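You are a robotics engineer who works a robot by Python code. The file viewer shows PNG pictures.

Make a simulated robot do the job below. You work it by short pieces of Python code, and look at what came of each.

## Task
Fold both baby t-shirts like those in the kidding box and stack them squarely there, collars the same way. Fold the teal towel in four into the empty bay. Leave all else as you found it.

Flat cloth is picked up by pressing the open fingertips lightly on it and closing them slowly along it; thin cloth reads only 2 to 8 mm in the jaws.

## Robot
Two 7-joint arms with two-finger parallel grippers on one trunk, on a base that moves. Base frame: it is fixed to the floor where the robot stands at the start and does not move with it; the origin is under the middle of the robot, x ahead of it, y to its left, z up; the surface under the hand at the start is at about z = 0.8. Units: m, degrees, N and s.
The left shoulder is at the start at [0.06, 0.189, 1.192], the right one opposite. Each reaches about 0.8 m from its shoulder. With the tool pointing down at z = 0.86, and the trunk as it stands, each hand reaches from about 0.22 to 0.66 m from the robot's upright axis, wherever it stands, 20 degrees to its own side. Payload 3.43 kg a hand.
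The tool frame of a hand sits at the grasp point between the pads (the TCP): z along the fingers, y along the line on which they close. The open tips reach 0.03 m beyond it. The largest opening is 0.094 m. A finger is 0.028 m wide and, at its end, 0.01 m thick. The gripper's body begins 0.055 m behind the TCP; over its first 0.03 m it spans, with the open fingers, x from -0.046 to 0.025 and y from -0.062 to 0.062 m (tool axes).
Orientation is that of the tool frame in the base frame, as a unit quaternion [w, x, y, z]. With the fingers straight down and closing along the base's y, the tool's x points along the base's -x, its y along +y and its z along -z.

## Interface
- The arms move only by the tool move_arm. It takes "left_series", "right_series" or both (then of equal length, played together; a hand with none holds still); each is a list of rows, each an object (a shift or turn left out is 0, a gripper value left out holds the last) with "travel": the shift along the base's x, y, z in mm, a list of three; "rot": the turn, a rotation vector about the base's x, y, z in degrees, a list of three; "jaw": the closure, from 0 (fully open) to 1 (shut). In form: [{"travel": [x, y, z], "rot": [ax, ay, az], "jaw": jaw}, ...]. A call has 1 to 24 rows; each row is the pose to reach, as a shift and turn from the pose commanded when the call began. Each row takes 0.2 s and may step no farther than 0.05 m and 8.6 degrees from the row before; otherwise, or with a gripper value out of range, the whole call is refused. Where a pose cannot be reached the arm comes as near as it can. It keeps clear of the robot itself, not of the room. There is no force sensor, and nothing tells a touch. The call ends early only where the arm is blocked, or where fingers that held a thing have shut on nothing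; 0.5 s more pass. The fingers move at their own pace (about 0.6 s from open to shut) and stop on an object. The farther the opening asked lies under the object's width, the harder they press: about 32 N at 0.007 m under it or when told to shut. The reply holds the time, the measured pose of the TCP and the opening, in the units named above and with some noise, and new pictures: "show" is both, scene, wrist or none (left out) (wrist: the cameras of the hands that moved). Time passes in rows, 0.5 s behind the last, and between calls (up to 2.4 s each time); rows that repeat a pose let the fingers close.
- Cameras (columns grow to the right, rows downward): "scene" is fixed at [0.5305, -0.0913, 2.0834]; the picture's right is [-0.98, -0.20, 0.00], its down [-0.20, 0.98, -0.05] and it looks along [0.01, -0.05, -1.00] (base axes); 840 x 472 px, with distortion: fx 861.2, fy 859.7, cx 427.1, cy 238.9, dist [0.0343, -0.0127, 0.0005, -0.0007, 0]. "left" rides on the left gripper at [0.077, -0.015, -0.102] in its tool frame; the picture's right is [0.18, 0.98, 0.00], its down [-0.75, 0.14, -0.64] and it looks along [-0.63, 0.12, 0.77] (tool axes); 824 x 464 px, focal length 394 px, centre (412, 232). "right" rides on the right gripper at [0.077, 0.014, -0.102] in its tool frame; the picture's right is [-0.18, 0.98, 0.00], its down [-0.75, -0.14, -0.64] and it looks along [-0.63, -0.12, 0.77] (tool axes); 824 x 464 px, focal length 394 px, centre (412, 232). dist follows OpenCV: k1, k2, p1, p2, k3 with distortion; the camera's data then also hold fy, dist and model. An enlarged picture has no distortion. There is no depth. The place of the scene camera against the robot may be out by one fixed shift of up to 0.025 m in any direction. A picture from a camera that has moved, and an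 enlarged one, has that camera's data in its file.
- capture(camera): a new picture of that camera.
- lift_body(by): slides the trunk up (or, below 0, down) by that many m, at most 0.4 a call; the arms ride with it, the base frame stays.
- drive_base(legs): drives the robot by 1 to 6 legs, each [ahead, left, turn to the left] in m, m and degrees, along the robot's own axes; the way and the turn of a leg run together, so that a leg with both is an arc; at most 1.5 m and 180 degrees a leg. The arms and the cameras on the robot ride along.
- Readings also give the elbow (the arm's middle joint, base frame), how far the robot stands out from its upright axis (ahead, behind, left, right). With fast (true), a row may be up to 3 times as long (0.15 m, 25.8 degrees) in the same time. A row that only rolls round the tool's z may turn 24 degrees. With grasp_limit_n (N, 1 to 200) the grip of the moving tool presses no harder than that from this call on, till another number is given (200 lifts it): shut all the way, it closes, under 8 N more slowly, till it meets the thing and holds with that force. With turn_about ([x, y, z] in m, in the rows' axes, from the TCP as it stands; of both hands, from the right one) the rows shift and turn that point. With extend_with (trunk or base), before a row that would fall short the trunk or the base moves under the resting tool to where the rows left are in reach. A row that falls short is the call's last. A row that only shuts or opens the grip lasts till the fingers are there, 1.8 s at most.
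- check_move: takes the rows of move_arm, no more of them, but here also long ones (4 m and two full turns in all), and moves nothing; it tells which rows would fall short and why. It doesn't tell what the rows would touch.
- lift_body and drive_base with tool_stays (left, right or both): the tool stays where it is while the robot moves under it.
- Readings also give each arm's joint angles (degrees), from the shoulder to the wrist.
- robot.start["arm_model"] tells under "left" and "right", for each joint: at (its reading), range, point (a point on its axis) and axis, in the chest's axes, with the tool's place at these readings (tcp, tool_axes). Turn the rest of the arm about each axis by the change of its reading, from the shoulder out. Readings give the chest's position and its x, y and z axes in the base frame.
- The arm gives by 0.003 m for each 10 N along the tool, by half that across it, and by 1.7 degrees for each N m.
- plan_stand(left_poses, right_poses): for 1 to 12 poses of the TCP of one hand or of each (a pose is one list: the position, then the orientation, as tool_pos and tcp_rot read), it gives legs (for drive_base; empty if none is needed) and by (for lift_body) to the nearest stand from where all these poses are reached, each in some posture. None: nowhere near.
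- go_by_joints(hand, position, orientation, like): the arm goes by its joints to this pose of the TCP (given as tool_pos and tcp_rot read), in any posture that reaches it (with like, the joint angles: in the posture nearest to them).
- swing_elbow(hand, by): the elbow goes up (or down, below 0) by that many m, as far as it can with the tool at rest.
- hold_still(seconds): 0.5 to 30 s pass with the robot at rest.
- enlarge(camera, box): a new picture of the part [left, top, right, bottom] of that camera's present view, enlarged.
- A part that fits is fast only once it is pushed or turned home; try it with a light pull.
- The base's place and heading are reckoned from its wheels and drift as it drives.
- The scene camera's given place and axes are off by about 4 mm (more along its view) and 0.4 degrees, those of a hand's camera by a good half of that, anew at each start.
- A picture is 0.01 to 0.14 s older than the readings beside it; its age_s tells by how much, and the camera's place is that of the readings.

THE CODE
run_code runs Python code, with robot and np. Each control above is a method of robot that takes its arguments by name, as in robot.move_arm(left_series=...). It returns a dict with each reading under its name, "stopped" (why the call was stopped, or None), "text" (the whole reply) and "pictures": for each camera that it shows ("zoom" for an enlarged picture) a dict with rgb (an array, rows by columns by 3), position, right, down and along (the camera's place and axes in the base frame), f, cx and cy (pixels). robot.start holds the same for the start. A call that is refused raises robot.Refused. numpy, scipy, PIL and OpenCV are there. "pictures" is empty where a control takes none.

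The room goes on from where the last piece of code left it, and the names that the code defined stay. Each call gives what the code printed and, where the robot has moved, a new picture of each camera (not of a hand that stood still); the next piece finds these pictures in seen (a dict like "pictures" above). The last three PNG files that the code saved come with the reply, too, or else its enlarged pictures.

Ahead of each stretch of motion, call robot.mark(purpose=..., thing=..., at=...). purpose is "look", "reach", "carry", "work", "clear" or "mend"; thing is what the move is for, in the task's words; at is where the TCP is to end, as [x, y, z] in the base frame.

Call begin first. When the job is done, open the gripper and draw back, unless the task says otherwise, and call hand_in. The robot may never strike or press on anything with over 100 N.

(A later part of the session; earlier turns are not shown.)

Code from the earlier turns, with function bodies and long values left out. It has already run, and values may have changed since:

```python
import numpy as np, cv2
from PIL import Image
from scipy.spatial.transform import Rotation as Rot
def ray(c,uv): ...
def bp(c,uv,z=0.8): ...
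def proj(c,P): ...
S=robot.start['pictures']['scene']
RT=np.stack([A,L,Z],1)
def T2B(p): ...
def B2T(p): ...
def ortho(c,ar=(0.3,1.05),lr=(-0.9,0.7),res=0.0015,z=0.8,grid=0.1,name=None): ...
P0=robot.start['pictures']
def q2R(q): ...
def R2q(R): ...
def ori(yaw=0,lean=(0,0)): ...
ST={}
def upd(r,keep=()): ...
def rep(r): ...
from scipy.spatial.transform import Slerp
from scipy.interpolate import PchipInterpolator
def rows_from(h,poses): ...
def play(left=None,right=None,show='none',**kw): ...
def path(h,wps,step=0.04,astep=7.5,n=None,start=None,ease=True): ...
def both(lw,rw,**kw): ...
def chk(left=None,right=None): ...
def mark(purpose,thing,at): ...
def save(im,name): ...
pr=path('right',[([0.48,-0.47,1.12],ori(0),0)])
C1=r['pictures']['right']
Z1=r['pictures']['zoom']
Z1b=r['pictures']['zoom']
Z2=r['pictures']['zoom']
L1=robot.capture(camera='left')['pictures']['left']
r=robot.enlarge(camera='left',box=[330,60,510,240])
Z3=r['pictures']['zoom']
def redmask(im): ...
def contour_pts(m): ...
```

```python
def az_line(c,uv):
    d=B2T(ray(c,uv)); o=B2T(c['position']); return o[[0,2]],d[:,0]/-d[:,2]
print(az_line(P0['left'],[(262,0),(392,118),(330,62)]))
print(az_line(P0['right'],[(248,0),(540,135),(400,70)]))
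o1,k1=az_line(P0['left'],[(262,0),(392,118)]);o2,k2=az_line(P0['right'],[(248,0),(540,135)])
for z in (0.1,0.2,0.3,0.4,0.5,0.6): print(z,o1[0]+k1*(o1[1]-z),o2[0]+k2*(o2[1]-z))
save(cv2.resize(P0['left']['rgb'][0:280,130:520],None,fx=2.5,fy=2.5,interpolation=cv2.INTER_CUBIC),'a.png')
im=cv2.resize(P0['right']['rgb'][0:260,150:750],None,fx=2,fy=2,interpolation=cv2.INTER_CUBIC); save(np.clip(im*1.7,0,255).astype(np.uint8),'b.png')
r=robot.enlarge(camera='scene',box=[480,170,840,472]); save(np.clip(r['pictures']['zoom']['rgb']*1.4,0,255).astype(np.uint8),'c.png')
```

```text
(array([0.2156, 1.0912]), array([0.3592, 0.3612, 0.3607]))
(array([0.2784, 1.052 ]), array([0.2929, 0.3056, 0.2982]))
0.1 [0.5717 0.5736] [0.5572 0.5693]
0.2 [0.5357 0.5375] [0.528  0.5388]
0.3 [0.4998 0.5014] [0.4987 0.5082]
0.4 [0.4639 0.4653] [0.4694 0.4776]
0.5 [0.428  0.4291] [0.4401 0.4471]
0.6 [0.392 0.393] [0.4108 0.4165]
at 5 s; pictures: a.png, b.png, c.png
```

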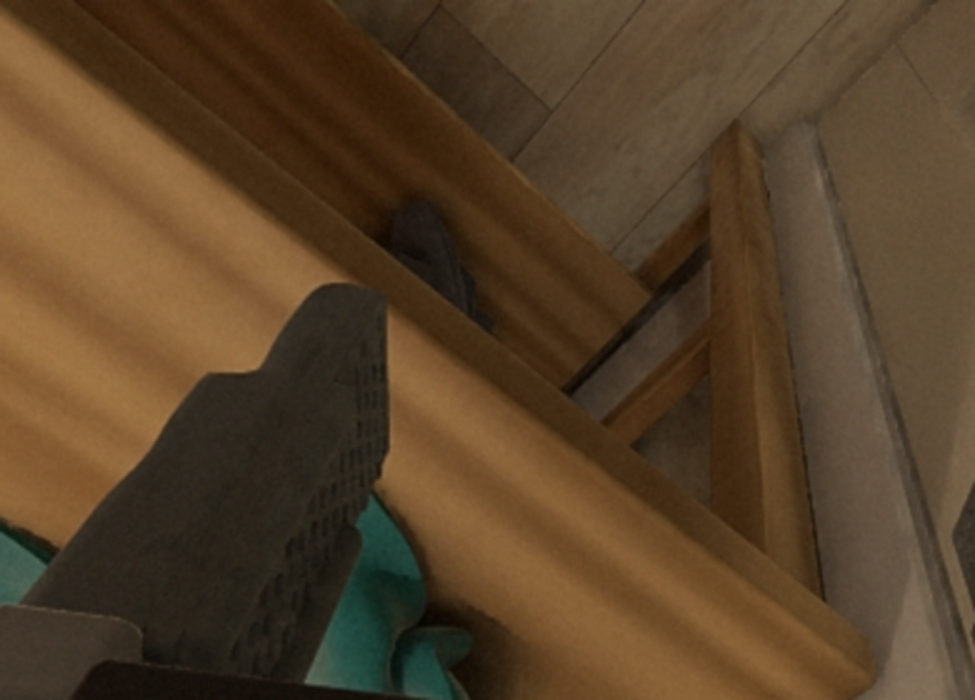

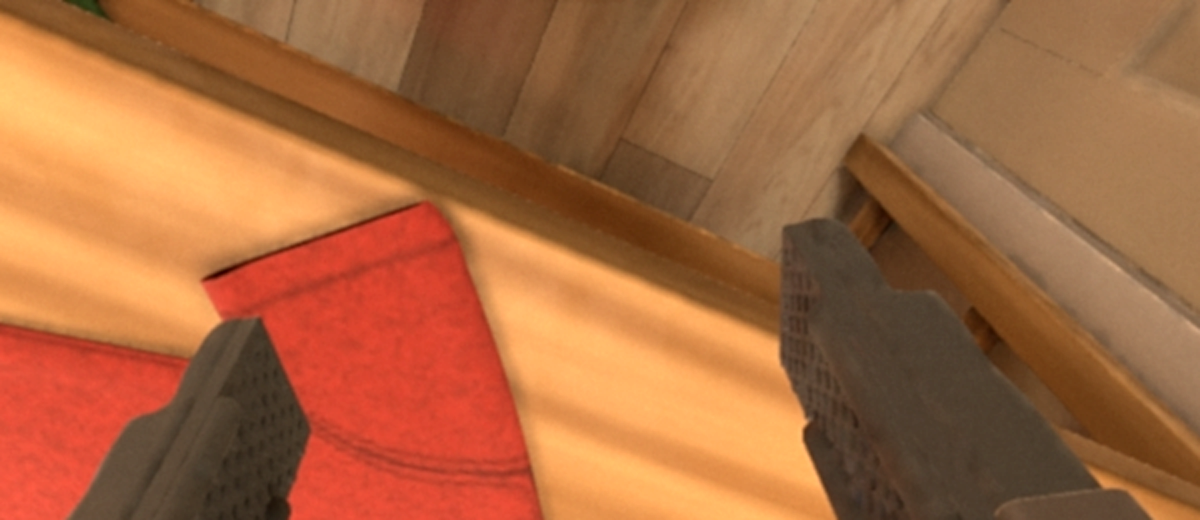

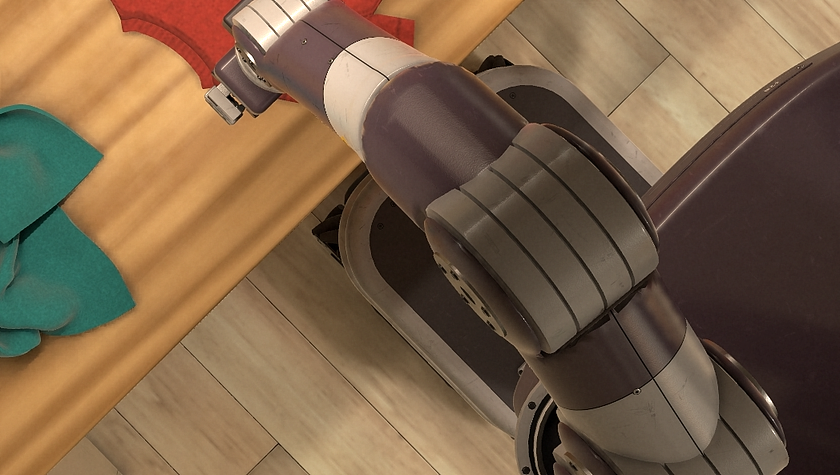

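```python
from scipy.optimize import least_squares
AM=robot.start['arm_model']
def fk(h,q,pts=False):
    m=AM[h]; R=np.eye(3); t=np.zeros(3); P=[]
    for i in range(7):
        ax=np.array(m['axis'][i]); ax/=np.linalg.norm(ax); p=np.array(m['point'][i]); P.append(R@p+t)
        Ri=Rot.from_rotvec(ax*np.radians(q[i]-m['at'][i])).as_matrix()
        t=t+R@(p-Ri@p); R=R@Ri
    out=(R@np.array(m['tcp'])+t, R@np.array(m['tool_axes']).T)
    return out+(np.array(P),) if pts else out
def ik(h,pT,Rb,stand,q0=None,margin=2):
    """pT bench pos, Rb base-frame R, stand=(a,l,heading_deg_in_bench,chest z)"""
    Rc=Rot.from_rotvec([0,0,np.radians(stand[2])]).as_matrix()
    p=Rc.T@(np.array(pT)-[stand[0],stand[1],stand[3]]); R=Rc.T@RT.T@Rb
    rg=np.array(AM[h]['range']); lo=rg[:,0]+margin; hi=rg[:,1]-margin
    q0=np.clip(np.array(q0 if q0 is not None else AM[h]['at'],float),lo+.1,hi-.1)
    def f(q):
        pp,RR=fk(h,q); return np.r_[(pp-p)*1000,np.degrees(Rot.from_matrix(RR@R.T).as_rotvec())*3,(q-q0)*0.003]
    s=least_squares(f,q0,bounds=(lo,hi)); e=f(s.x)
    return s.x,np.linalg.norm(e[:3]),np.linalg.norm(e[3:6])/3
O=np.array([0.634,-0.202]); U=np.array([-0.157,0.988]); V=np.array([0.988,0.157])
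def sw(s,w,z): return np.r_[O+s*U+w*V,z]
tests={'L near':('left',sw(0.25,-0.195,0.83),ori(-81)),'R near':('right',sw(0.03,-0.12,0.83),ori(99)),
'L nearend':('left',sw(0.25,0.05,0.84),ori(-81,(-20,0))),'R nearend':('right',sw(0.03,-0.03,0.84),ori(99,(-20,0))),
'L far':('left',sw(0.255,0.195,0.83),ori(-81)),'R far':('right',sw(0.03,0.12,0.83),ori(99)),'L farup':('left',sw(0.255,0.15,0.92),ori(-81))}
for st in [(0.072,-0.05,0,1.19),(0.16,-0.05,0,1.19),(0.19,-0.05,0,1.19)]:
    print(st)
    for n,(h,p,R) in tests.items():
        q,e,er=ik(h,p,R,st); print('  ',n,p.round(3),q.round(0),round(e,1),round(er,1))
```

```text
(0.072, -0.05, 0, 1.19)
   L near [0.402 0.014 0.83 ] [-25.  40.  40. 100. -31.  -0. -26.] 0.0 0.0
   R near [ 0.511 -0.191  0.83 ] [ -7.  52.  24.  90.   0.  13. -92.] 0.0 0.0
   L nearend [0.644 0.053 0.84 ] [ -8.  87. -12.  61.   3.  53. -75.] 15.5 11.4
   R nearend [ 0.6   -0.177  0.84 ] [ -7.  84. -12.  70.   3.  53. -94.] 7.4 5.8
   L far [0.787 0.081 0.83 ] [ -5. 104. -12.  22.   0.  53. -76.] 37.3 13.8
   R far [ 0.748 -0.154  0.83 ] [ -8. 101. -12.  30.   0.  53. -91.] 19.8 9.2
   L farup [0.742 0.073 0.92 ] [ -6.  85. -12.  47.   0.  53. -75.] 12.8 8.2
(0.16, -0.05, 0, 1.19)
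   L near [0.402 0.014 0.83 ] [-34.  34.  49. 110.  -0. -13. -47.] 0.0 0.0
   R near [ 0.511 -0.191  0.83 ] [ -9.  39.  42.  99. -49.  -0. -41.] 0.0 0.0
   L nearend [0.644 0.053 0.84 ] [-10.  82. -12.  77.   4.  53. -74.] 1.3 1.0
   R nearend [ 0.6   -0.177  0.84 ] [ -8.  64.  14.  76.   4.  46. -94.] 0.0 0.0
   L far [0.787 0.081 0.83 ] [ -6.  95. -12.  42.   0.  53. -75.] 3.2 1.9
   R far [ 0.748 -0.154  0.83 ] [ -9.  81.   2.  51.   0.  46. -90.] 0.0 0.0
   L farup [0.742 0.073 0.92 ] [ -7.  64.   8.  61.   0.  48. -74.] 0.0 0.0
(0.19, -0.05, 0, 1.19)
   L near [0.402 0.014 0.83 ] [-39.  33.  52. 113.  -0. -18. -42.] 0.0 0.0
   R near [ 0.511 -0.191  0.83 ] [-10.  41.  38. 108.  -0.  -7. -89.] 0.0 0.0
   L nearend [0.644 0.053 0.84 ] [-10.  66.  15.  69.   5.  50. -74.] 0.0 0.0
   R nearend [ 0.6   -0.177  0.84 ] [ -8.  59.  18.  82.   4.  40. -95.] 0.0 0.0
   L far [0.787 0.081 0.83 ] [ -6.  82.   3.  47.   0.  48. -75.] 0.0 0.0
   R far [ 0.748 -0.154  0.83 ] [-10.  73.   8.  62.   0.  38. -89.] 0.0 0.0
   L farup [0.742 0.073 0.92 ] [ -8.  57.  12.  70.   0.  42. -73.] 0.0 0.0
at 5 s; pictures: none, as the robot has not moved
```

```python
def base_pose():
    x,y,hd=ST['r']['robot x, y, heading']; return B2T([x,y,0])[:2],hd+34
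def leg_to(a,l,hd=0):
    p,h0=base_pose(); d=np.array([a-p[0],l-p[1],0]); th=np.radians(hd-h0)
    d=Rot.from_rotvec([0,0,-np.radians(h0)-th/2]).apply(d)/(np.sinc(th/2/np.pi))
    return [float(d[0]),float(d[1]),float(hd-h0)]
def drive(a,l,hd=0,**kw):
    r=robot.drive_base(legs=[leg_to(a,l,hd)],**kw); upd(r); rep(r); return r
mark('reach','red baby t-shirt',sw(0.25,-0.195,0.86))
r=drive(0.18,-0.05)
C2=robot.capture(camera='right')['pictures']['right']; L2=robot.capture(camera='left')['pictures']['left']
ortho(C2,ar=(0.45,1.1),lr=(-0.9,-0.1),res=0.001,name='a.png')
```

```text
left tcp [0.6084 0.1061 0.99  ] z [ 0.01 -0.   -1.  ] y [ 0.  1. -0.] w 0.094 J [-5.4, 25.3, 22.8, 103.1, 0.0, 28.4, 5.0] elb [0.44 0.12 1.42]
right tcp [ 0.5909 -0.4646  1.1202] z [-0.  0. -1.] y [-0.01  1.    0.  ] w 0.094 J [33.1, 23.7, 8.0, 93.5, 0.2, 54.8, -33.5] elb [ 0.39 -0.33  1.45]
t 6.8 base [ 0.1748 -0.0458] 0.2 chest z 1.1918 stopped None
at 7 s; pictures: scene, right, left, a.png
```

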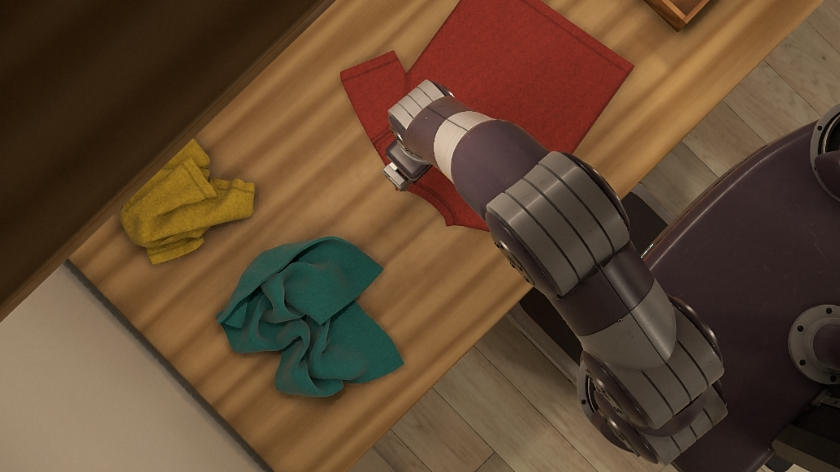

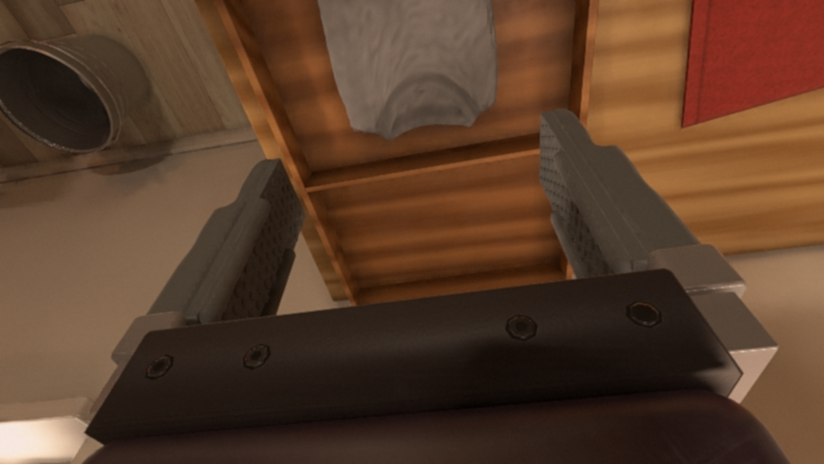

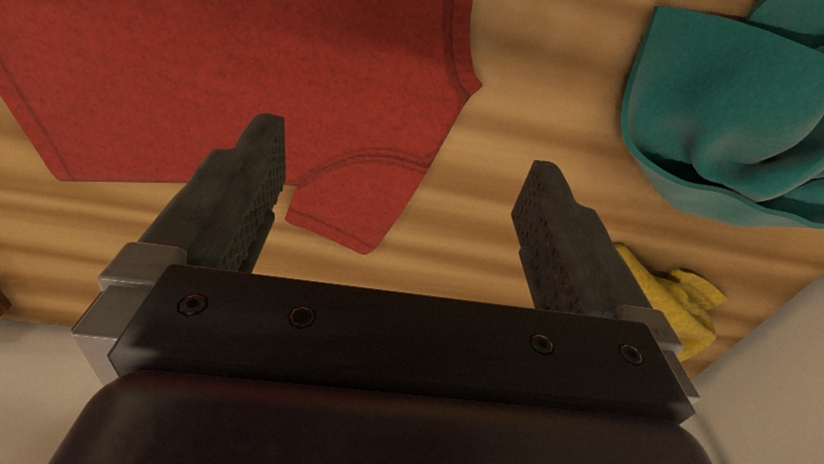

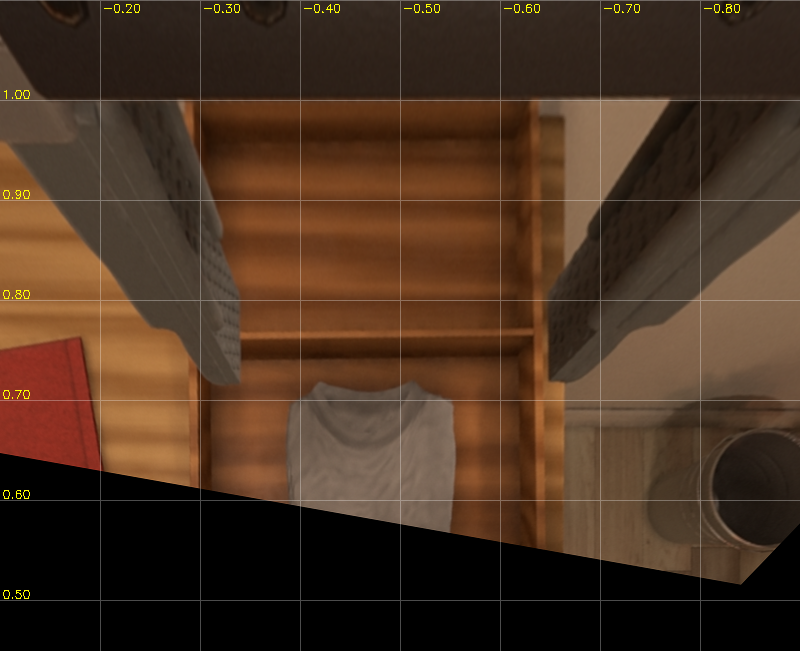

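```python
def tri(obs):
    M=np.zeros((3,3));b=np.zeros(3);Ls=[]
    for c,uv in obs:
        d=ray(c,uv)[0];d/=np.linalg.norm(d);Pm=np.eye(3)-np.outer(d,d);M+=Pm;b+=Pm@c['position'];Ls.append((Pm,c['position']))
    x=np.linalg.solve(M,b); return B2T(x),max(np.linalg.norm(Pm@(x-o)) for Pm,o in Ls)
for n,a,b in [('div top',(341,259),(307,189)),('collar R',(413,220),(389,139)),('collar L',(485,210),(470,127)),('floor corner',(345,240),(313,173)),('shoulder R',(384,213),(352,129)),('red hem',(668,202),(682,128))]:
    print(n,tri([(C1,a),(C2,b)]))
for z in (0.84,0.85):
    print(z,B2T(bp(C1,[(251,78),(602,7),(341,259)],z)))
print(B2T(bp(C2,[(357,290),(563,268),(313,173)],0.808)))
print('sample',B2T(bp(C1,[(352,97),(497,65),(384,213),(506,197),(413,220),(485,210),(430,68)],0.835)))
def jw(w): return 1-w/0.094
lw=[(sw(0.25,-0.192,0.87),ori(-81),jw(0.036))]; rw=[(sw(0.028,-0.11,0.87),ori(99),jw(0.036))]
a,b=both(lw,rw); chk(a,b); print(len(a))
```

```text
div top (array([ 0.7412, -0.6129,  0.8448]), np.float64(0.0008055517496457219))
collar R (array([ 0.6999, -0.5083,  0.8381]), np.float64(0.0007507838170225835))
collar L (array([ 0.7016, -0.421 ,  0.8377]), np.float64(0.0007251722936304549))
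floor corner (array([ 0.746 , -0.6153,  0.801 ]), np.float64(8.393931467350939e-05))
shoulder R (array([ 0.6804, -0.5417,  0.8415]), np.float64(0.0005891646372883754))
red hem (array([ 0.767 , -0.1758,  0.7951]), np.float64(0.00012731456223137743))
0.84 [[ 0.5008 -0.6287  0.84  ]
 [ 0.5008 -0.3072  0.84  ]
 [ 0.7458 -0.6157  0.84  ]]
0.85 [[ 0.4982 -0.6242  0.85  ]
 [ 0.4983 -0.3111  0.85  ]
 [ 0.7368 -0.6116  0.85  ]]
[[ 0.9569 -0.6154  0.808 ]
 [ 0.9645 -0.3012  0.808 ]
 [ 0.7422 -0.6125  0.808 ]]
sample [[ 0.5381 -0.5406  0.835 ]
 [ 0.534  -0.3972  0.835 ]
 [ 0.685  -0.5425  0.835 ]
 [ 0.689  -0.394   0.835 ]
 [ 0.7024 -0.5095  0.835 ]
 [ 0.7037 -0.42    0.835 ]
 [ 0.5249 -0.46    0.835 ]]
every row is in reach
15
at 7 s; pictures: scene
```

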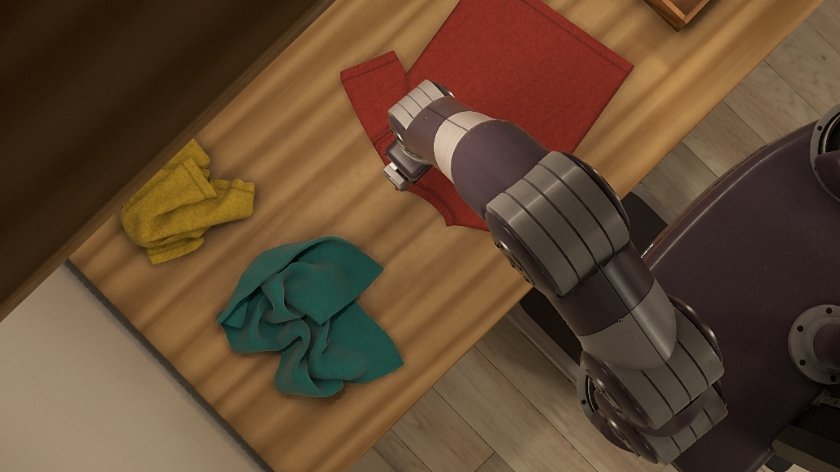

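```python
mark('reach','red baby t-shirt, near sleeve and hem corner',sw(0.25,-0.192,0.83))
lw=[(sw(0.25,-0.19,0.86),ori(-81),jw(0.036))]; rw=[(sw(0.028,-0.11,0.86),ori(99),jw(0.036))]
a,b=both(lw,rw)
r=play(a,b,show='wrist'); rep(r)
def tips(h,r=None,w=None,z=None):
    r=r or ST['r']; p=np.array(r[h+'_tool_pos']); R=q2R(r[h+'_tcp_rot']); w=r[h+'_width'] if w is None else w
    out=[]
    for sg in (-1,1):
        q=np.array([[x,sg*y,0.03] for x,y in ((-.014,w/2),(.014,w/2),(.014,w/2+.01),(-.014,w/2+.01))])@R.T+p
        if z is not None: q[:,2]=z
        out.append(q)
    return out
def ortho_tips(c,ar,lr,res=0.0005,z=0.803,name=None,hands=('left','right'),grid=0.05,extra=()):
    im=ortho(c,ar,lr,res,z,grid)
    for h in hands:
        for q in tips(h):
            t=B2T(q); cv2.polylines(im,[np.c_[(lr[1]-t[:,1])/res,(ar[1]-t[:,0])/res].round().astype(np.int32)],True,(0,255,255),1)
    for t in extra:
        t=np.atleast_2d(t); cv2.polylines(im,[np.c_[(lr[1]-t[:,1])/res,(ar[1]-t[:,0])/res].round().astype(np.int32)],False,(0,255,0),1)
    if name: save(im,name)
    return im
PL=r['pictures']['left'];PR=r['pictures']['right']
i1=ortho_tips(PL,(0.33,0.6),(-0.12,0.15));i2=ortho_tips(PR,(0.4,0.67),(-0.3,-0.03)); save(np.hstack([i1,i2]),'a.png')
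```

```text
left tcp [0.4065 0.0161 0.8603] z [-0. -0. -1.] y [ 0.99  0.16 -0.  ] w 0.0352 J [-36.5, 30.7, 42.9, 120.8, -0.1, -14.4, -44.8] elb [ 0.43 -0.    1.34]
right tcp [ 0.521  -0.1916  0.8604] z [-0. -0. -1.] y [-0.99 -0.15  0.  ] w 0.0359 J [-9.0, 32.9, 39.7, 106.8, 0.9, 0.8, -90.5] elb [ 0.48 -0.2   1.34]
t 11.1 base [ 0.1746 -0.0458] 0.2 chest z 1.188 stopped None
at 11 s; pictures: scene, right, left, a.png
```

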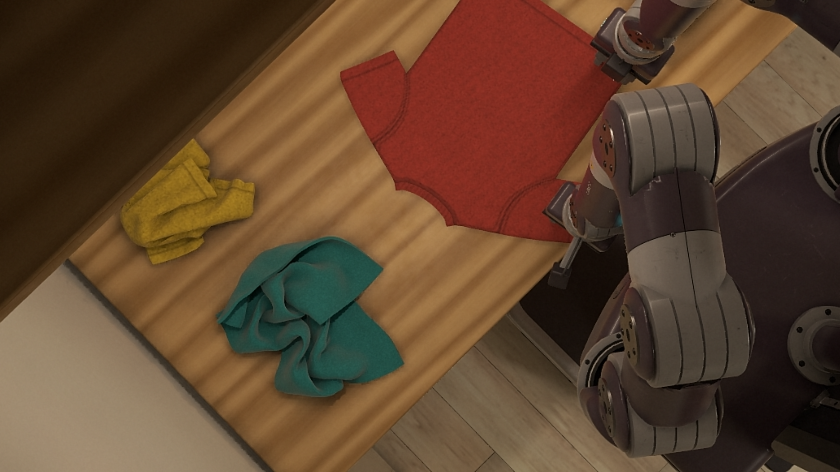

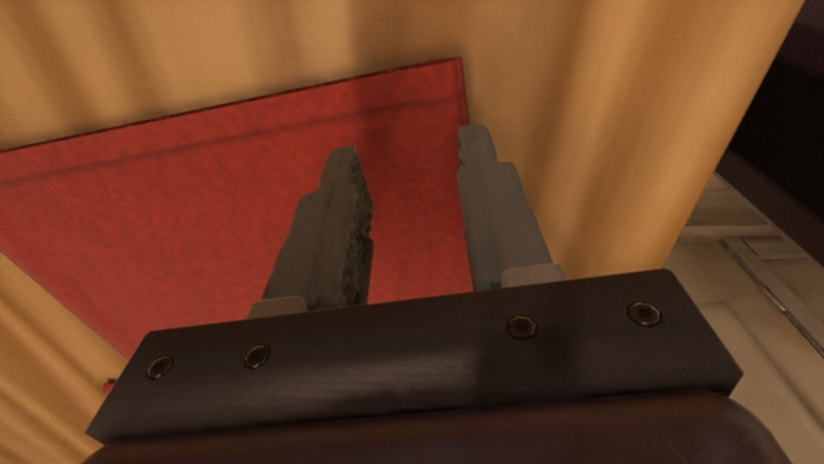

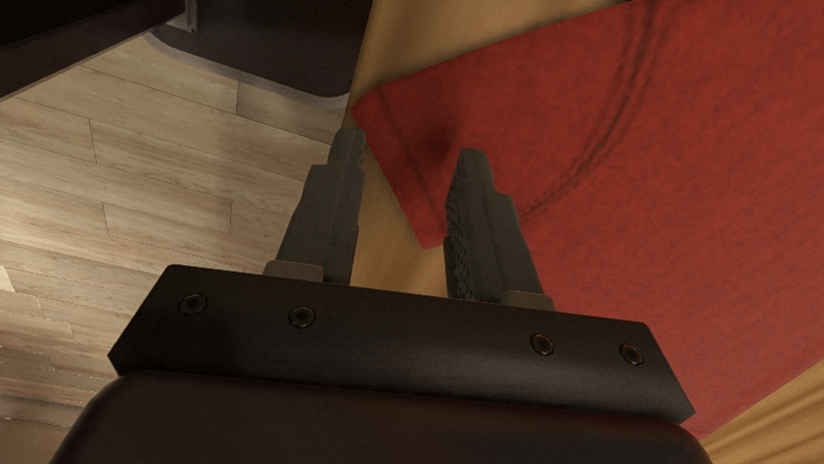

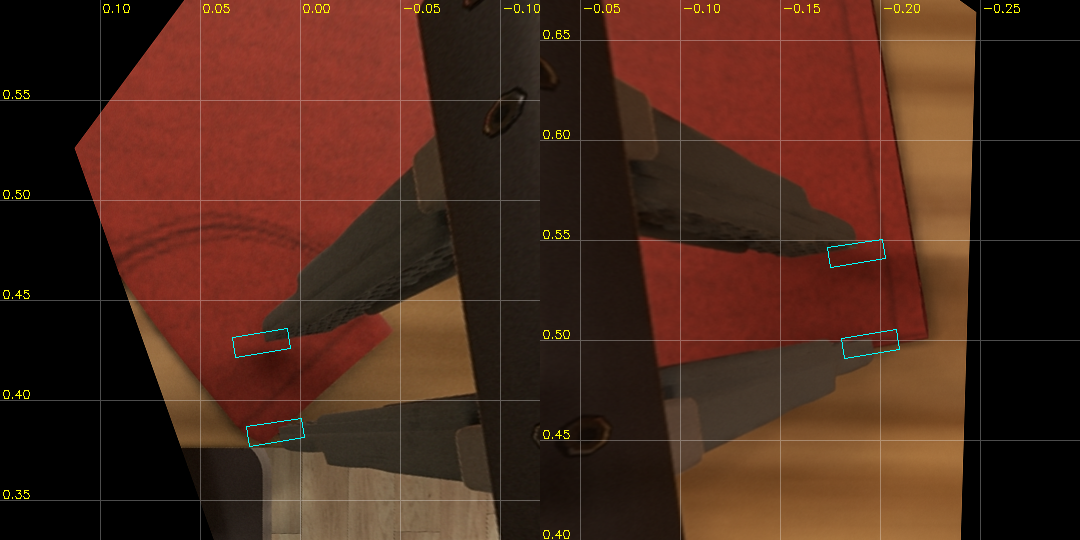

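```python
def cur(h): return B2T(ST[h]['p'])
def meas(h): return B2T(ST['r'][h+'_tool_pos'])
def down_to(z,hands=('left','right'),n=2,d=None,show='none'):
    P={}
    for h in hands:
        p=cur(h).copy(); p[2]=z[h] if isinstance(z,dict) else z
        if d and h in d: p[:2]+=d[h]
        P[h]=path(h,[(p,None,None)],n=n)
    r=play(show=show,**P)
    print({h:(round(cur(h)[2],4),round(meas(h)[2]-cur(h)[2],4)) for h in hands}); return r
down_to(0.833,n=3,d={'left':0.002*V,'right':0.002*V})
r=down_to(0.829,n=1,show='wrist'); rep(r)
```

```text
{'left': (np.float64(0.833), np.float64(0.0011)), 'right': (np.float64(0.833), np.float64(0.0001))}
{'left': (np.float64(0.829), np.float64(0.0048)), 'right': (np.float64(0.829), np.float64(0.0003))}
left tcp [0.4084 0.0159 0.8338] z [ 0.  0. -1.] y [0.99 0.16 0.  ] w 0.0352 J [-36.1, 36.1, 44.6, 115.9, 0.1, -16.6, -45.4] elb [ 0.44 -0.01  1.31]
right tcp [ 0.5232 -0.1911  0.8293] z [-0. -0. -1.] y [-0.99 -0.15  0.  ] w 0.0359 J [-9.1, 38.7, 41.1, 101.7, -0.6, -1.4, -88.9] elb [ 0.5  -0.19  1.31]
t 12.8 base [ 0.1746 -0.0458] 0.2 chest z 1.1881 stopped None
at 13 s; pictures: scene, right, left
```

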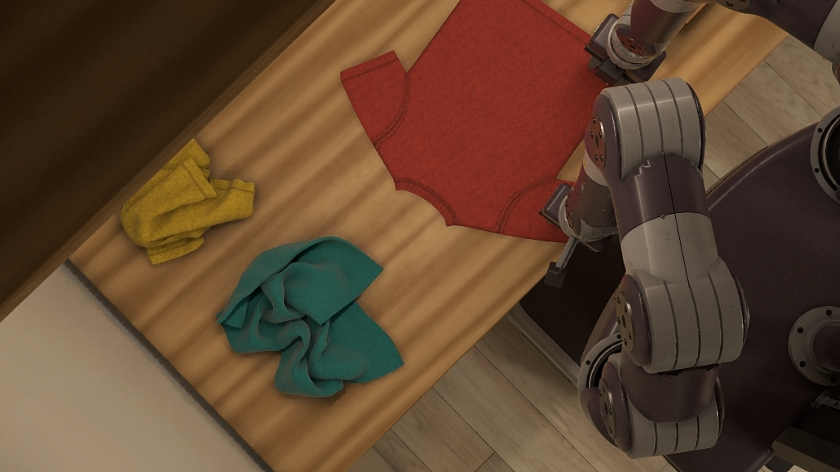

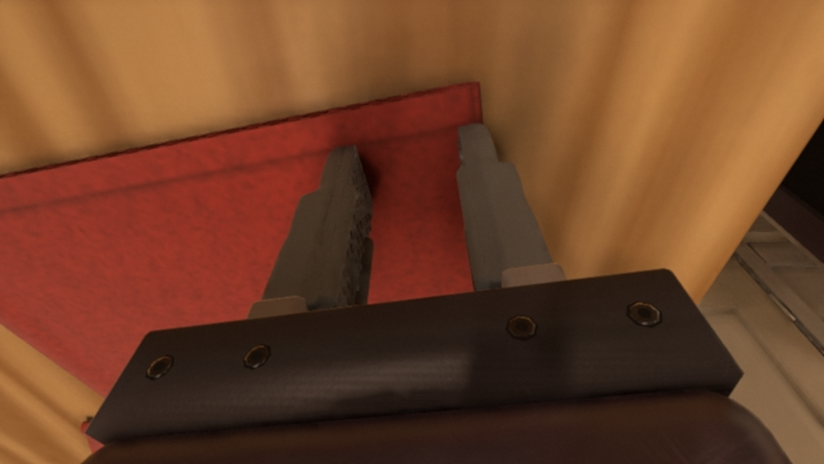

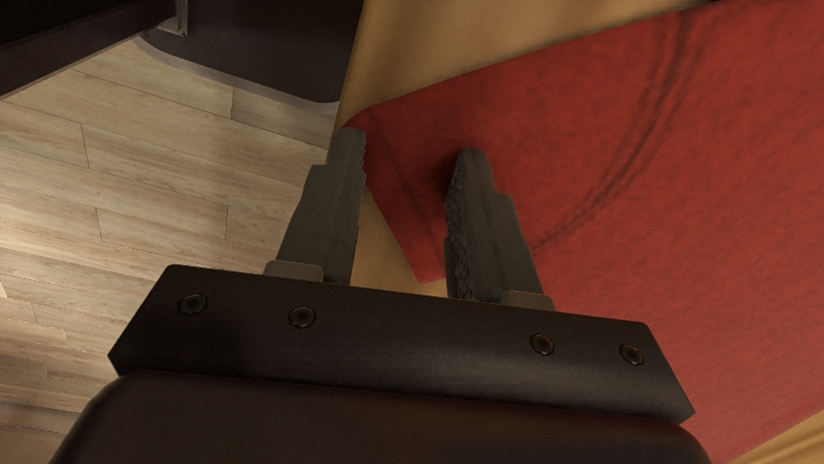

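```python
r=down_to({'left':0.8325,'right':0.826},n=1); rep(r)
```

```text
{'left': (np.float64(0.8325), np.float64(0.0017)), 'right': (np.float64(0.826), np.float64(0.002))}
left tcp [0.4088 0.0158 0.8342] z [ 0.  0. -1.] y [0.99 0.16 0.  ] w 0.0352 J [-36.0, 35.9, 44.5, 116.0, -0.1, -16.5, -45.3] elb [ 0.44 -0.01  1.31]
right tcp [ 0.5233 -0.1911  0.828 ] z [-0.  0. -1.] y [-0.99 -0.15  0.  ] w 0.0359 J [-9.0, 39.0, 41.1, 101.6, -1.5, -1.6, -88.1] elb [ 0.5  -0.2   1.31]
t 16.2 base [ 0.1746 -0.0458] 0.2 chest z 1.1878 stopped None
at 16 s; pictures: scene
```

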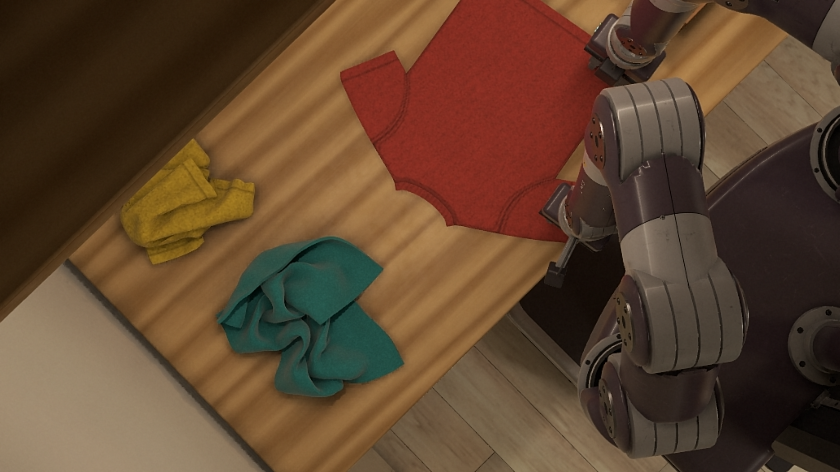

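```python
def pinch(shift,w0,n=5,hold=2,show='wrist',**kw):
    """shift: dict hand-> bench 2-vector by which the TCP moves while the jaws shut"""
    P={}
    for h,d in shift.items():
        p0=cur(h); w=w0[h] if isinstance(w0,dict) else w0
        d=np.r_[d,0] if len(d)==2 else np.array(d)
        P[h]=[(T2B(p0+d*(i+1)/n),ST[h]['R'],jw(w*(1-(i+1)/n))) for i in range(n)]
        P[h]+=[P[h][-1]]*hold
    r=play(show=show,**P,**kw); rep(r); return r
mark('work','red baby t-shirt, near side fold',sw(0.25,0.04,0.84))
r=pinch({'left':0.015*V,'right':0.015*V},0.036)
```

```text
left tcp [0.4229 0.0183 0.8343] z [-0.01  0.   -1.  ] y [ 0.99  0.15 -0.01] w 0.0037 J [-33.3, 36.3, 44.7, 113.2, -0.4, -13.9, -47.6] elb [0.45 0.   1.31]
right tcp [ 0.5374 -0.1887  0.8277] z [-0.  0. -1.] y [-0.99 -0.16  0.  ] w 0.0033 J [-9.0, 42.6, 36.8, 100.8, -2.3, -0.1, -87.3] elb [ 0.5  -0.19  1.3 ]
t 17.7 base [ 0.1746 -0.0458] 0.2 chest z 1.1914 stopped None
at 18 s; pictures: scene, right, left
```

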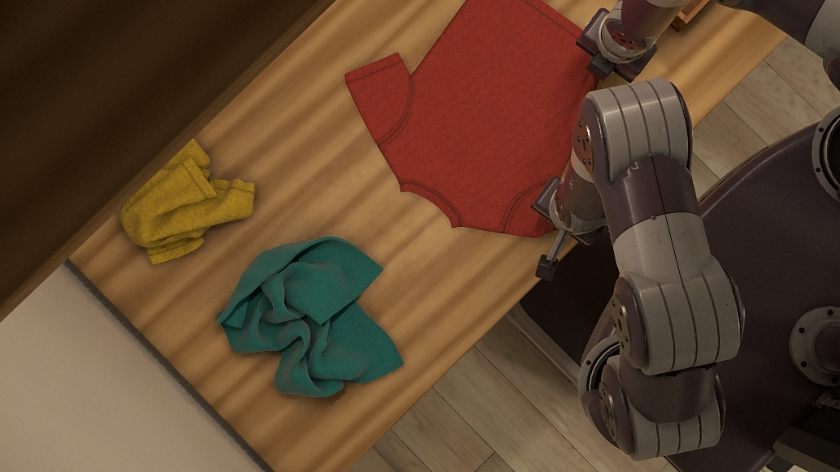

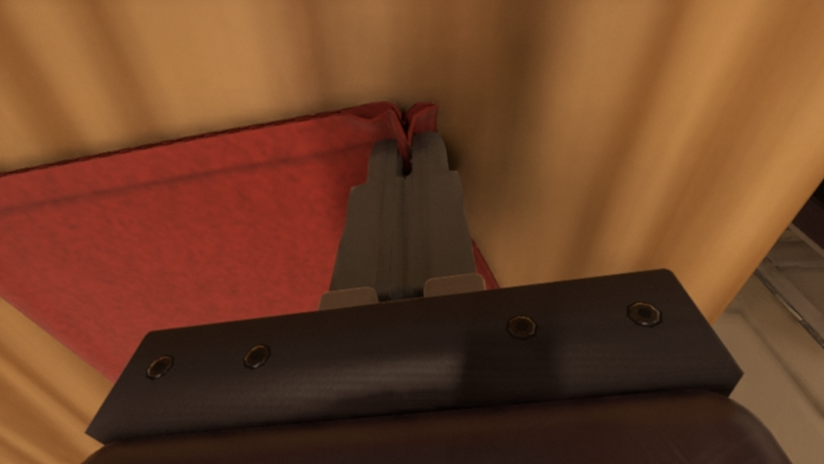

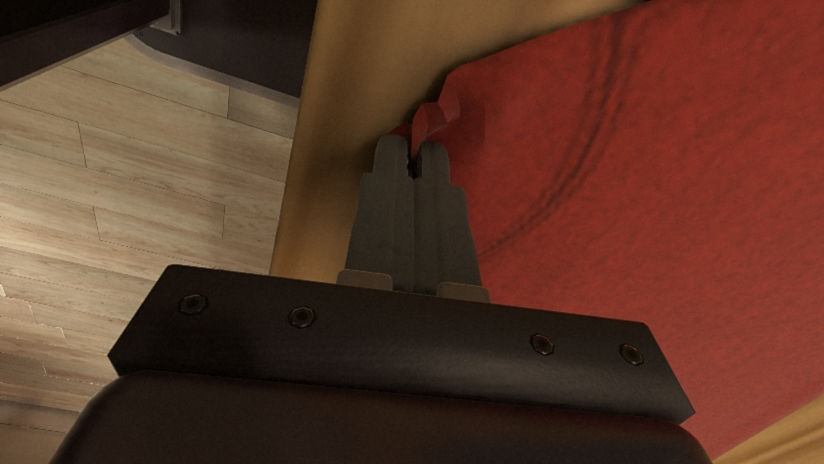

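```python
def corners(c,mask,eps=2.5,z=0.803):
    for cc in contour_pts(mask):
        ap=cv2.approxPolyDP(cc.reshape(-1,1,2),eps,True)[:,0,:]
        t=B2T(bp(c,ap,z))[:,:2]; print(np.c_[ap,t,(t-O)@U,(t-O)@V].round(3))
Sc=seen['scene']; corners(Sc,redmask(Sc['rgb']))
for h in ('left','right'): print(h,(meas(h)[:2]-O)@U,(meas(h)[:2]-O)@V)
```

```text
[[346.     74.      0.796   0.093   0.266   0.206]
 [346.     82.      0.787   0.101   0.275   0.199]
 [358.    109.      0.745   0.117   0.297   0.16 ]
 [402.    190.      0.612   0.155   0.356   0.034]
 [416.    192.      0.595   0.142   0.346   0.016]
 [433.    201.      0.568   0.133   0.342  -0.013]
 [450.    218.      0.532   0.133   0.347  -0.048]
 [453.    226.      0.52    0.138   0.354  -0.059]
 [466.    225.      0.508   0.123   0.341  -0.074]
 [539.    236.      0.42    0.057   0.29   -0.171]
 [552.    229.      0.414   0.036   0.27   -0.18 ]
 [553.    226.      0.416   0.032   0.265  -0.178]
 [530.    204.      0.464   0.033   0.259  -0.131]
 [552.    175.      0.472  -0.021   0.204  -0.132]
 [560.    175.      0.463  -0.03    0.197  -0.142]
 [569.    158.      0.472  -0.057   0.169  -0.137]
 [571.    130.      0.5    -0.089   0.133  -0.115]
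 [580.    100.      0.523  -0.13    0.088  -0.099]
 [588.     90.      0.525  -0.15    0.069  -0.1  ]
 [594.     89.      0.52   -0.157   0.062  -0.106]
 [594.     76.      0.534  -0.171   0.046  -0.094]
 [586.     69.      0.55   -0.17    0.045  -0.078]
 [590.     55.      0.56   -0.189   0.024  -0.071]
 [575.     41.      0.591  -0.188   0.021  -0.04 ]
 [580.     34.      0.593  -0.201   0.008  -0.04 ]
 [579.     28.      0.601  -0.206   0.001  -0.033]
 [541.      0.      0.671  -0.195   0.001   0.038]
 [466.      0.      0.75   -0.115   0.068   0.129]
 [411.     75.      0.727   0.024   0.209   0.127]
 [397.     54.      0.764   0.017   0.196   0.163]]
left 0.25079531047122317 -0.17401459482442297
right 0.028258794270020367 -0.09333605522979578
at 18 s; pictures: none, as the robot has not moved
```

```python
O=O-0.007*V
ZT={'left':0.834,'right':0.828}   # told TCP height at which the tips touch flat cloth
def arc(h,p1,H,n,R1=None,pw=1.6,jaw=None):
    p0=cur(h); R0_=ST[h]['R']; R1=R0_ if R1 is None else R1
    sl=Slerp([0,1],Rot.from_matrix([R0_,R1])); out=[]
    for i in range(1,n+1):
        u=i/n; e=0.5*u+0.5*(0.5-0.5*np.cos(np.pi*u))
        p=p0+(np.array(p1)-p0)*e; p[2]+=H*(1-abs(2*e-1)**pw)
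        out.append((T2B(p),sl(e).as_matrix(),ST[h]['jaw'] if jaw is None else jaw))
    return out
a=arc('left',sw(0.251,0.010,ZT['left']+0.012),0.07,12,ori(-81,(-12,0)))
b=arc('right',sw(0.028,-0.058,ZT['right']+0.010),0.014,12,ori(99,(-12,0)))
chk(a,b)
r=play(a,b,show='wrist'); rep(r)
```

```text
left hand would fall short: row 5, 6, 7, 8, 9, 10, 11, 12 (row 5: the arm can't take that pose from this posture; short by 0.018 m and 1.0 degrees; another posture of the arm reaches the last pose; with extend_with the robot looks for a place from which the rows are in reach)
!! SHORT/STOPPED t: 20.0
left_tool_pos: [0.4107, -0.2443, 0.892]
left_tcp_rot: [-0.028, 0.841, 0.539, -0.013]
left_width: 0.0037
left_joint angles: [-24.3, 52.3, -6.0, 138.6, -40.9, -2.3, -15.8]
left_elbow: [0.4142, -0.24, 1.37]
left hand out of reach, approached as far as the arm can: row 5 (row 5: the arm can't take that pose from this posture; short by 0.018 m and 1.0 degrees)
right_tool_pos: [0.3507, -0.4622, 0.844]
right_tcp_rot: [-0.015, -0.536, 0.844, 0.036]
right_width: 0.0033
right_joint angles: [-8.5, 40.9, 34.5, 98.5, 4.1, 10.5, -94.1]
right_elbow: [0.3052, -0.443, 1.315]
left joints allow a turn about the tool's z of: [270.0, -190.0]
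right joints allow a turn about the tool's z of: [270.0, -80.0]
trunk travel left (down, up): [-0.76, 0.23]
robot x, y, heading: [0.1192, -0.1356, -33.8]
stands out: [0.43, 0.26, 0.28, 0.26]
chest position: [0.121, -0.1409, 1.1877]
chest axes: [[0.8314, -0.5557, -0.0017], [0.5557, 0.8314, 0.0003], [0.0012, -0.0012, 1.0]]
Traceback (most recent call last):
  File "code17", line 15, in <module>
    r=play(a,b,show='wrist'); rep(r)
  File "code5", line 26, in play
    print('!! SHORT/STOPPED',r['text']); upd(r); raise RuntimeError('move stopped')
                                                 ^^^^^^^^^^^^^^^^^^^^^^^^^^^^^^^^^^
RuntimeError: move stopped
at 20 s; pictures: scene, right, left
```

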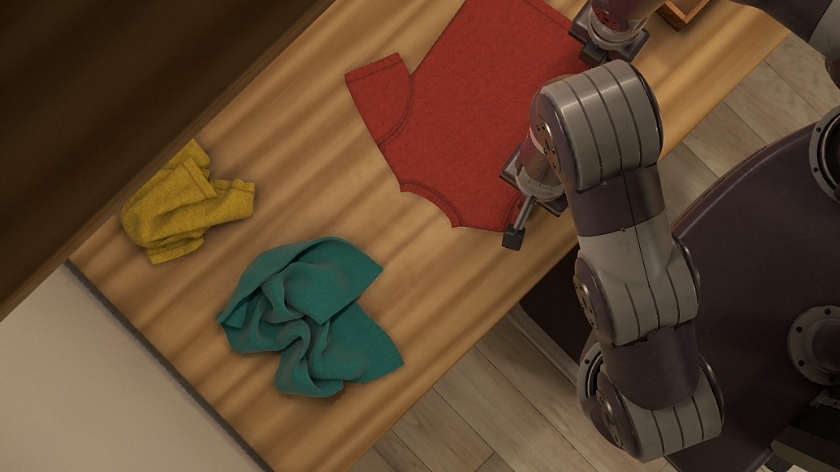

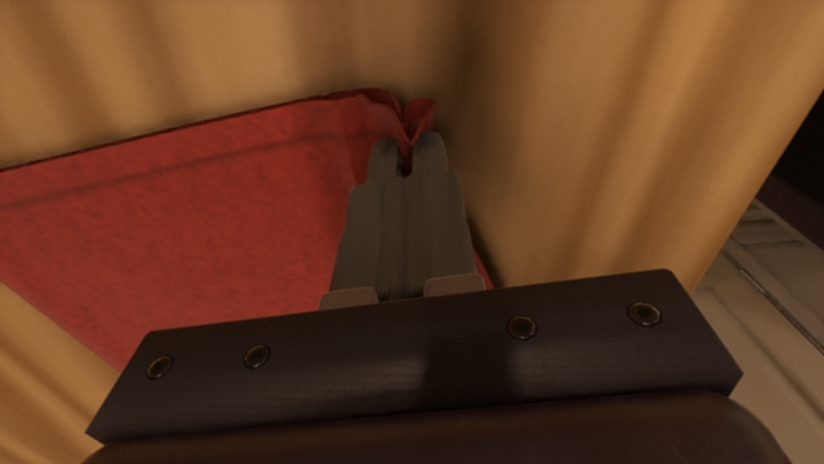

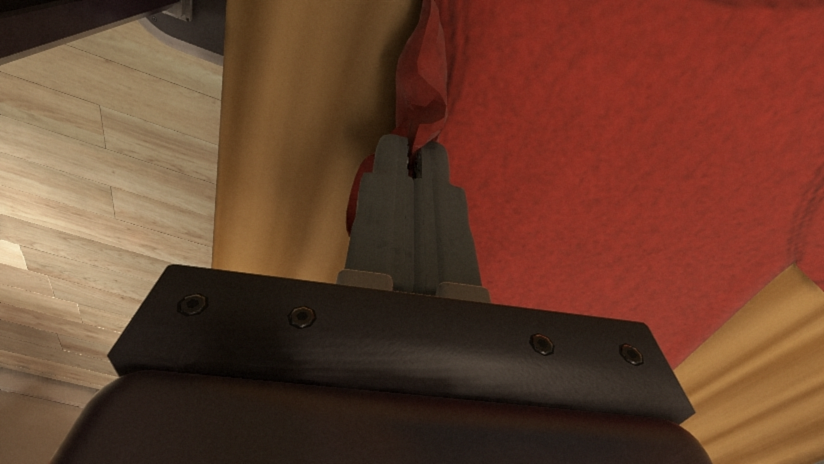

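```python
def ok(left=None,right=None,verbose=True):
    P={h:v for h,v in (('left',left),('right',right)) if v}
    n=max(len(v) for v in P.values())
    for h in P: P[h]=list(P[h])+[P[h][-1]]*(n-len(P[h]))
    idx=np.unique(np.linspace(0,n-1,min(n,24)).round().astype(int))
    r=robot.check_move(**{h+'_series':rows_from(h,[P[h][i] for i in idx]) for h in P})
    good=r['text'].startswith('every row is in reach')
    if not good and verbose: print(r['text'])
    return good
def go(left=None,right=None,show='wrist',**kw):
    if not ok(left,right): raise RuntimeError('not in reach, not moved')
    r=play(left,right,show=show,**kw); rep(r); return r
def swof(h): m=meas(h); return np.array([(m[:2]-O)@U,(m[:2]-O)@V,m[2]])
print(swof('left'),swof('right'))
for lean in (0,-12):
    lw=[(sw(0.251,-0.085,0.905),ori(-81),None),(sw(0.251,-0.03,0.888),ori(-81),None),(sw(0.251,0.010,0.846),ori(-81,(lean,0)),None)]
    print(lean,ok(path('left',lw,step=0.025)))
```

```text
[ 0.251 -0.112  0.892] [ 0.0281 -0.0744  0.844 ]
left hand would fall short: row 3 (row 3: the arm can't take that pose from this posture; short by 0.032 m and 1.0 degrees; another posture of the arm reaches the last pose; with extend_with the robot looks for a place from which the rows are in reach)
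0 False
left hand would fall short: row 3 (row 3: the arm can't take that pose from this posture; short by 0.032 m and 1.0 degrees; another posture of the arm reaches the last pose; with extend_with the robot looks for a place from which the rows are in reach)
-12 False
at 20 s; pictures: scene
```

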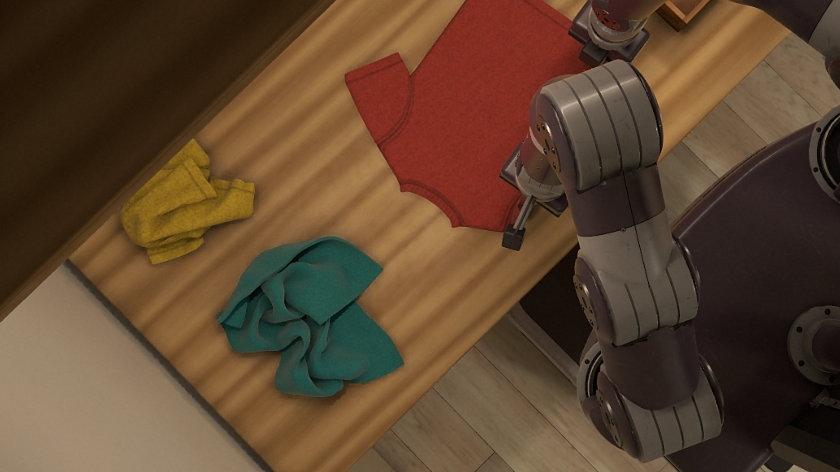

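```python
def shoulder(h,stand=None):
    if stand is None: p,hd=base_pose()
    else: p,hd=np.array(stand[:2]),stand[2]
    return p+Rot.from_rotvec([0,0,np.radians(hd)]).apply([0.0584,0.1888 if h=='left' else -0.1888,0])[:2]
def oip(h,p,yaw,lean,stand=None):
    d=np.array(p[:2])-shoulder(h,stand); d/=np.linalg.norm(d); return ori(yaw,tuple(lean*d))
p0=cur('left')
for l0,l1,l2 in [(3,0,0),(5,-5,-10),(8,8,-10),(0,-8,-10),(-8,-10,-10),(10,12,15)]:
    for step in (0.02,0.04):
        P1=sw(0.251,-0.075,0.905);P2=sw(0.251,-0.03,0.888);P3=sw(0.251,0.010,0.846)
        lw=[(p0+[0.005,0,0.004],oip('left',p0,-81,l0),None),(P1,oip('left',P1,-81,l1),None),(P2,oip('left',P2,-81,(l1+l2)/2),None),(P3,oip('left',P3,-81,l2),None)]
        print((l0,l1,l2),step,ok(path('left',lw,step=step,astep=4),verbose=False))
```

```text
(3, 0, 0) 0.02 True
(3, 0, 0) 0.04 True
(5, -5, -10) 0.02 True
(5, -5, -10) 0.04 True
(8, 8, -10) 0.02 True
(8, 8, -10) 0.04 True
(0, -8, -10) 0.02 False
(0, -8, -10) 0.04 False
(-8, -10, -10) 0.02 False
(-8, -10, -10) 0.04 False
(10, 12, 15) 0.02 True
(10, 12, 15) 0.04 True
at 20 s; pictures: scene
```

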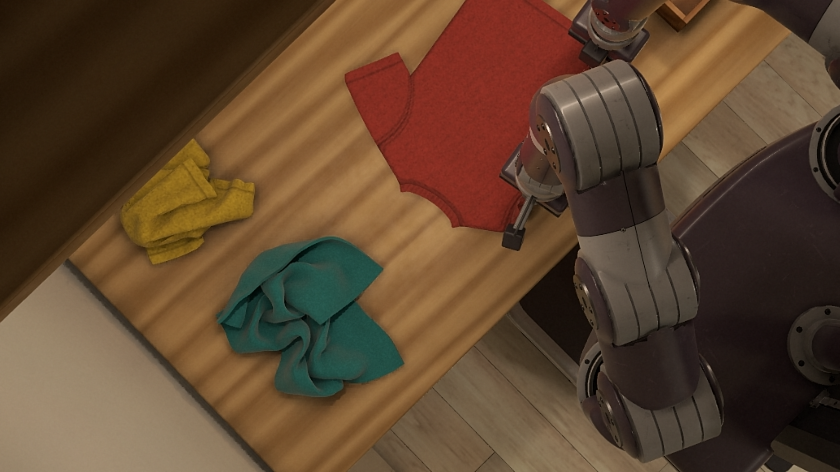

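```python
lw=[(p0+[0.005,0,0.004],oip('left',p0,-81,3),None),(P1,oip('left',P1,-81,0),None),(P2,oip('left',P2,-81,-3),None),(P3,oip('left',P3,-81,-10),None)]
rw=[(sw(0.028,-0.066,0.848),None,None),(sw(0.028,-0.058,0.838),ori(99,(-12,0)),None)]
a,b=both(lw,rw,step=0.022,astep=4)
r=go(a,b)
```

```text
left tcp [0.5977 0.047  0.8456] z [-0.17  0.05 -0.98] y [ 0.97  0.16 -0.16] w 0.0037 J [-14.8, 55.1, 15.4, 91.5, 0.0, 28.2, -66.5] elb [0.52 0.07 1.29]
right tcp [ 0.5654 -0.1844  0.8376] z [-0.21  0.   -0.98] y [-0.97 -0.16  0.21] w 0.0033 J [-7.9, 47.5, 28.6, 91.4, 4.3, 24.4, -95.0] elb [ 0.51 -0.2   1.3 ]
t 22.7 base [ 0.1746 -0.0458] 0.2 chest z 1.1841 stopped None
at 23 s; pictures: scene, right, left
```

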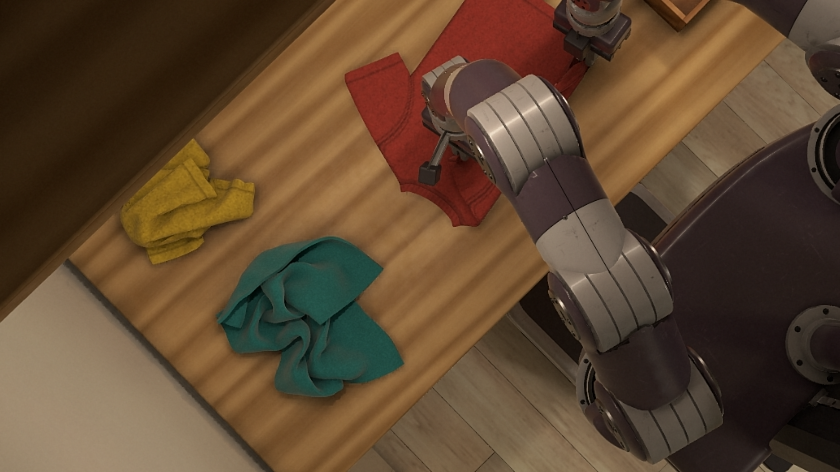

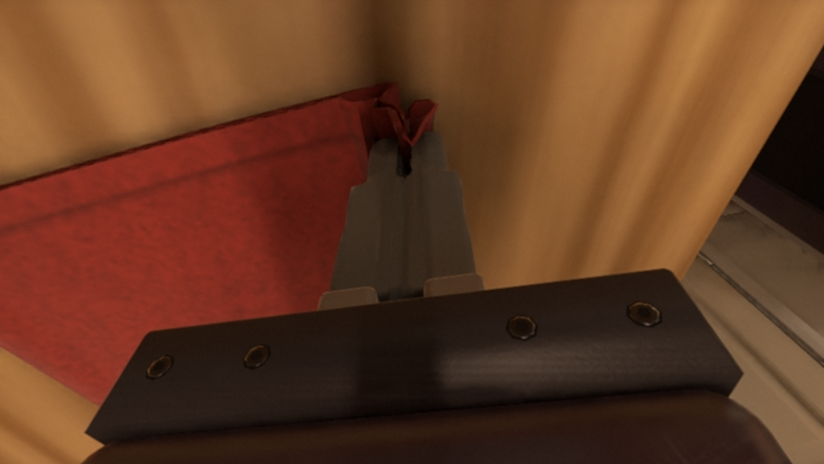

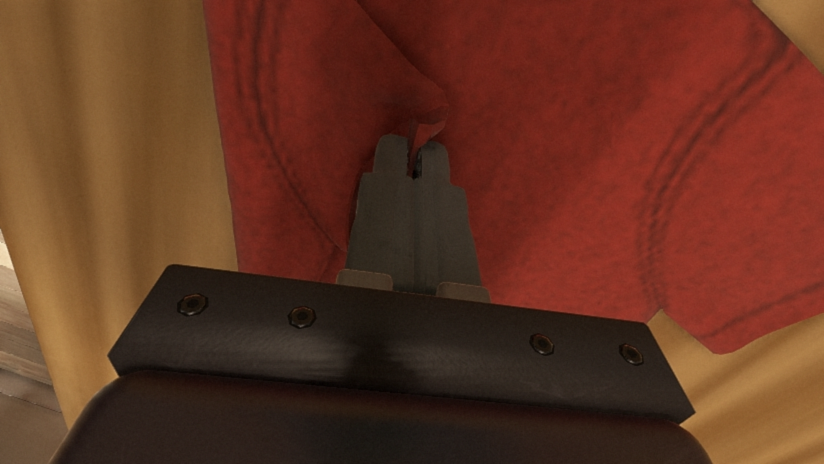

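```python
def line(s0,w0,s1,w1): return np.array([sw(s0,w0,0),sw(s1,w1,0)])
ex=[line(-0.02,-0.075,0.38,-0.075),line(-0.02,0,0.38,0),line(-0.02,0.075,0.38,0.075)]
def three(ar=(0.45,0.85),lr=(-0.27,0.2),res=0.001,z=0.803,cams=('scene','left','right'),ex=(),name='a.png',src=None):
    src=src or seen
    ims=[ortho_tips(src[k] if k in src else robot.capture(camera=k)['pictures'][k],ar,lr,res,z,extra=ex) for k in cams]
    save(np.hstack(ims),name)
three(ex=ex)
r=robot.enlarge(camera='right',box=[310,50,490,190]); save(r['pictures']['zoom']['rgb'],'b.png')
```

```text
at 23 s; pictures: a.png, b.png
```

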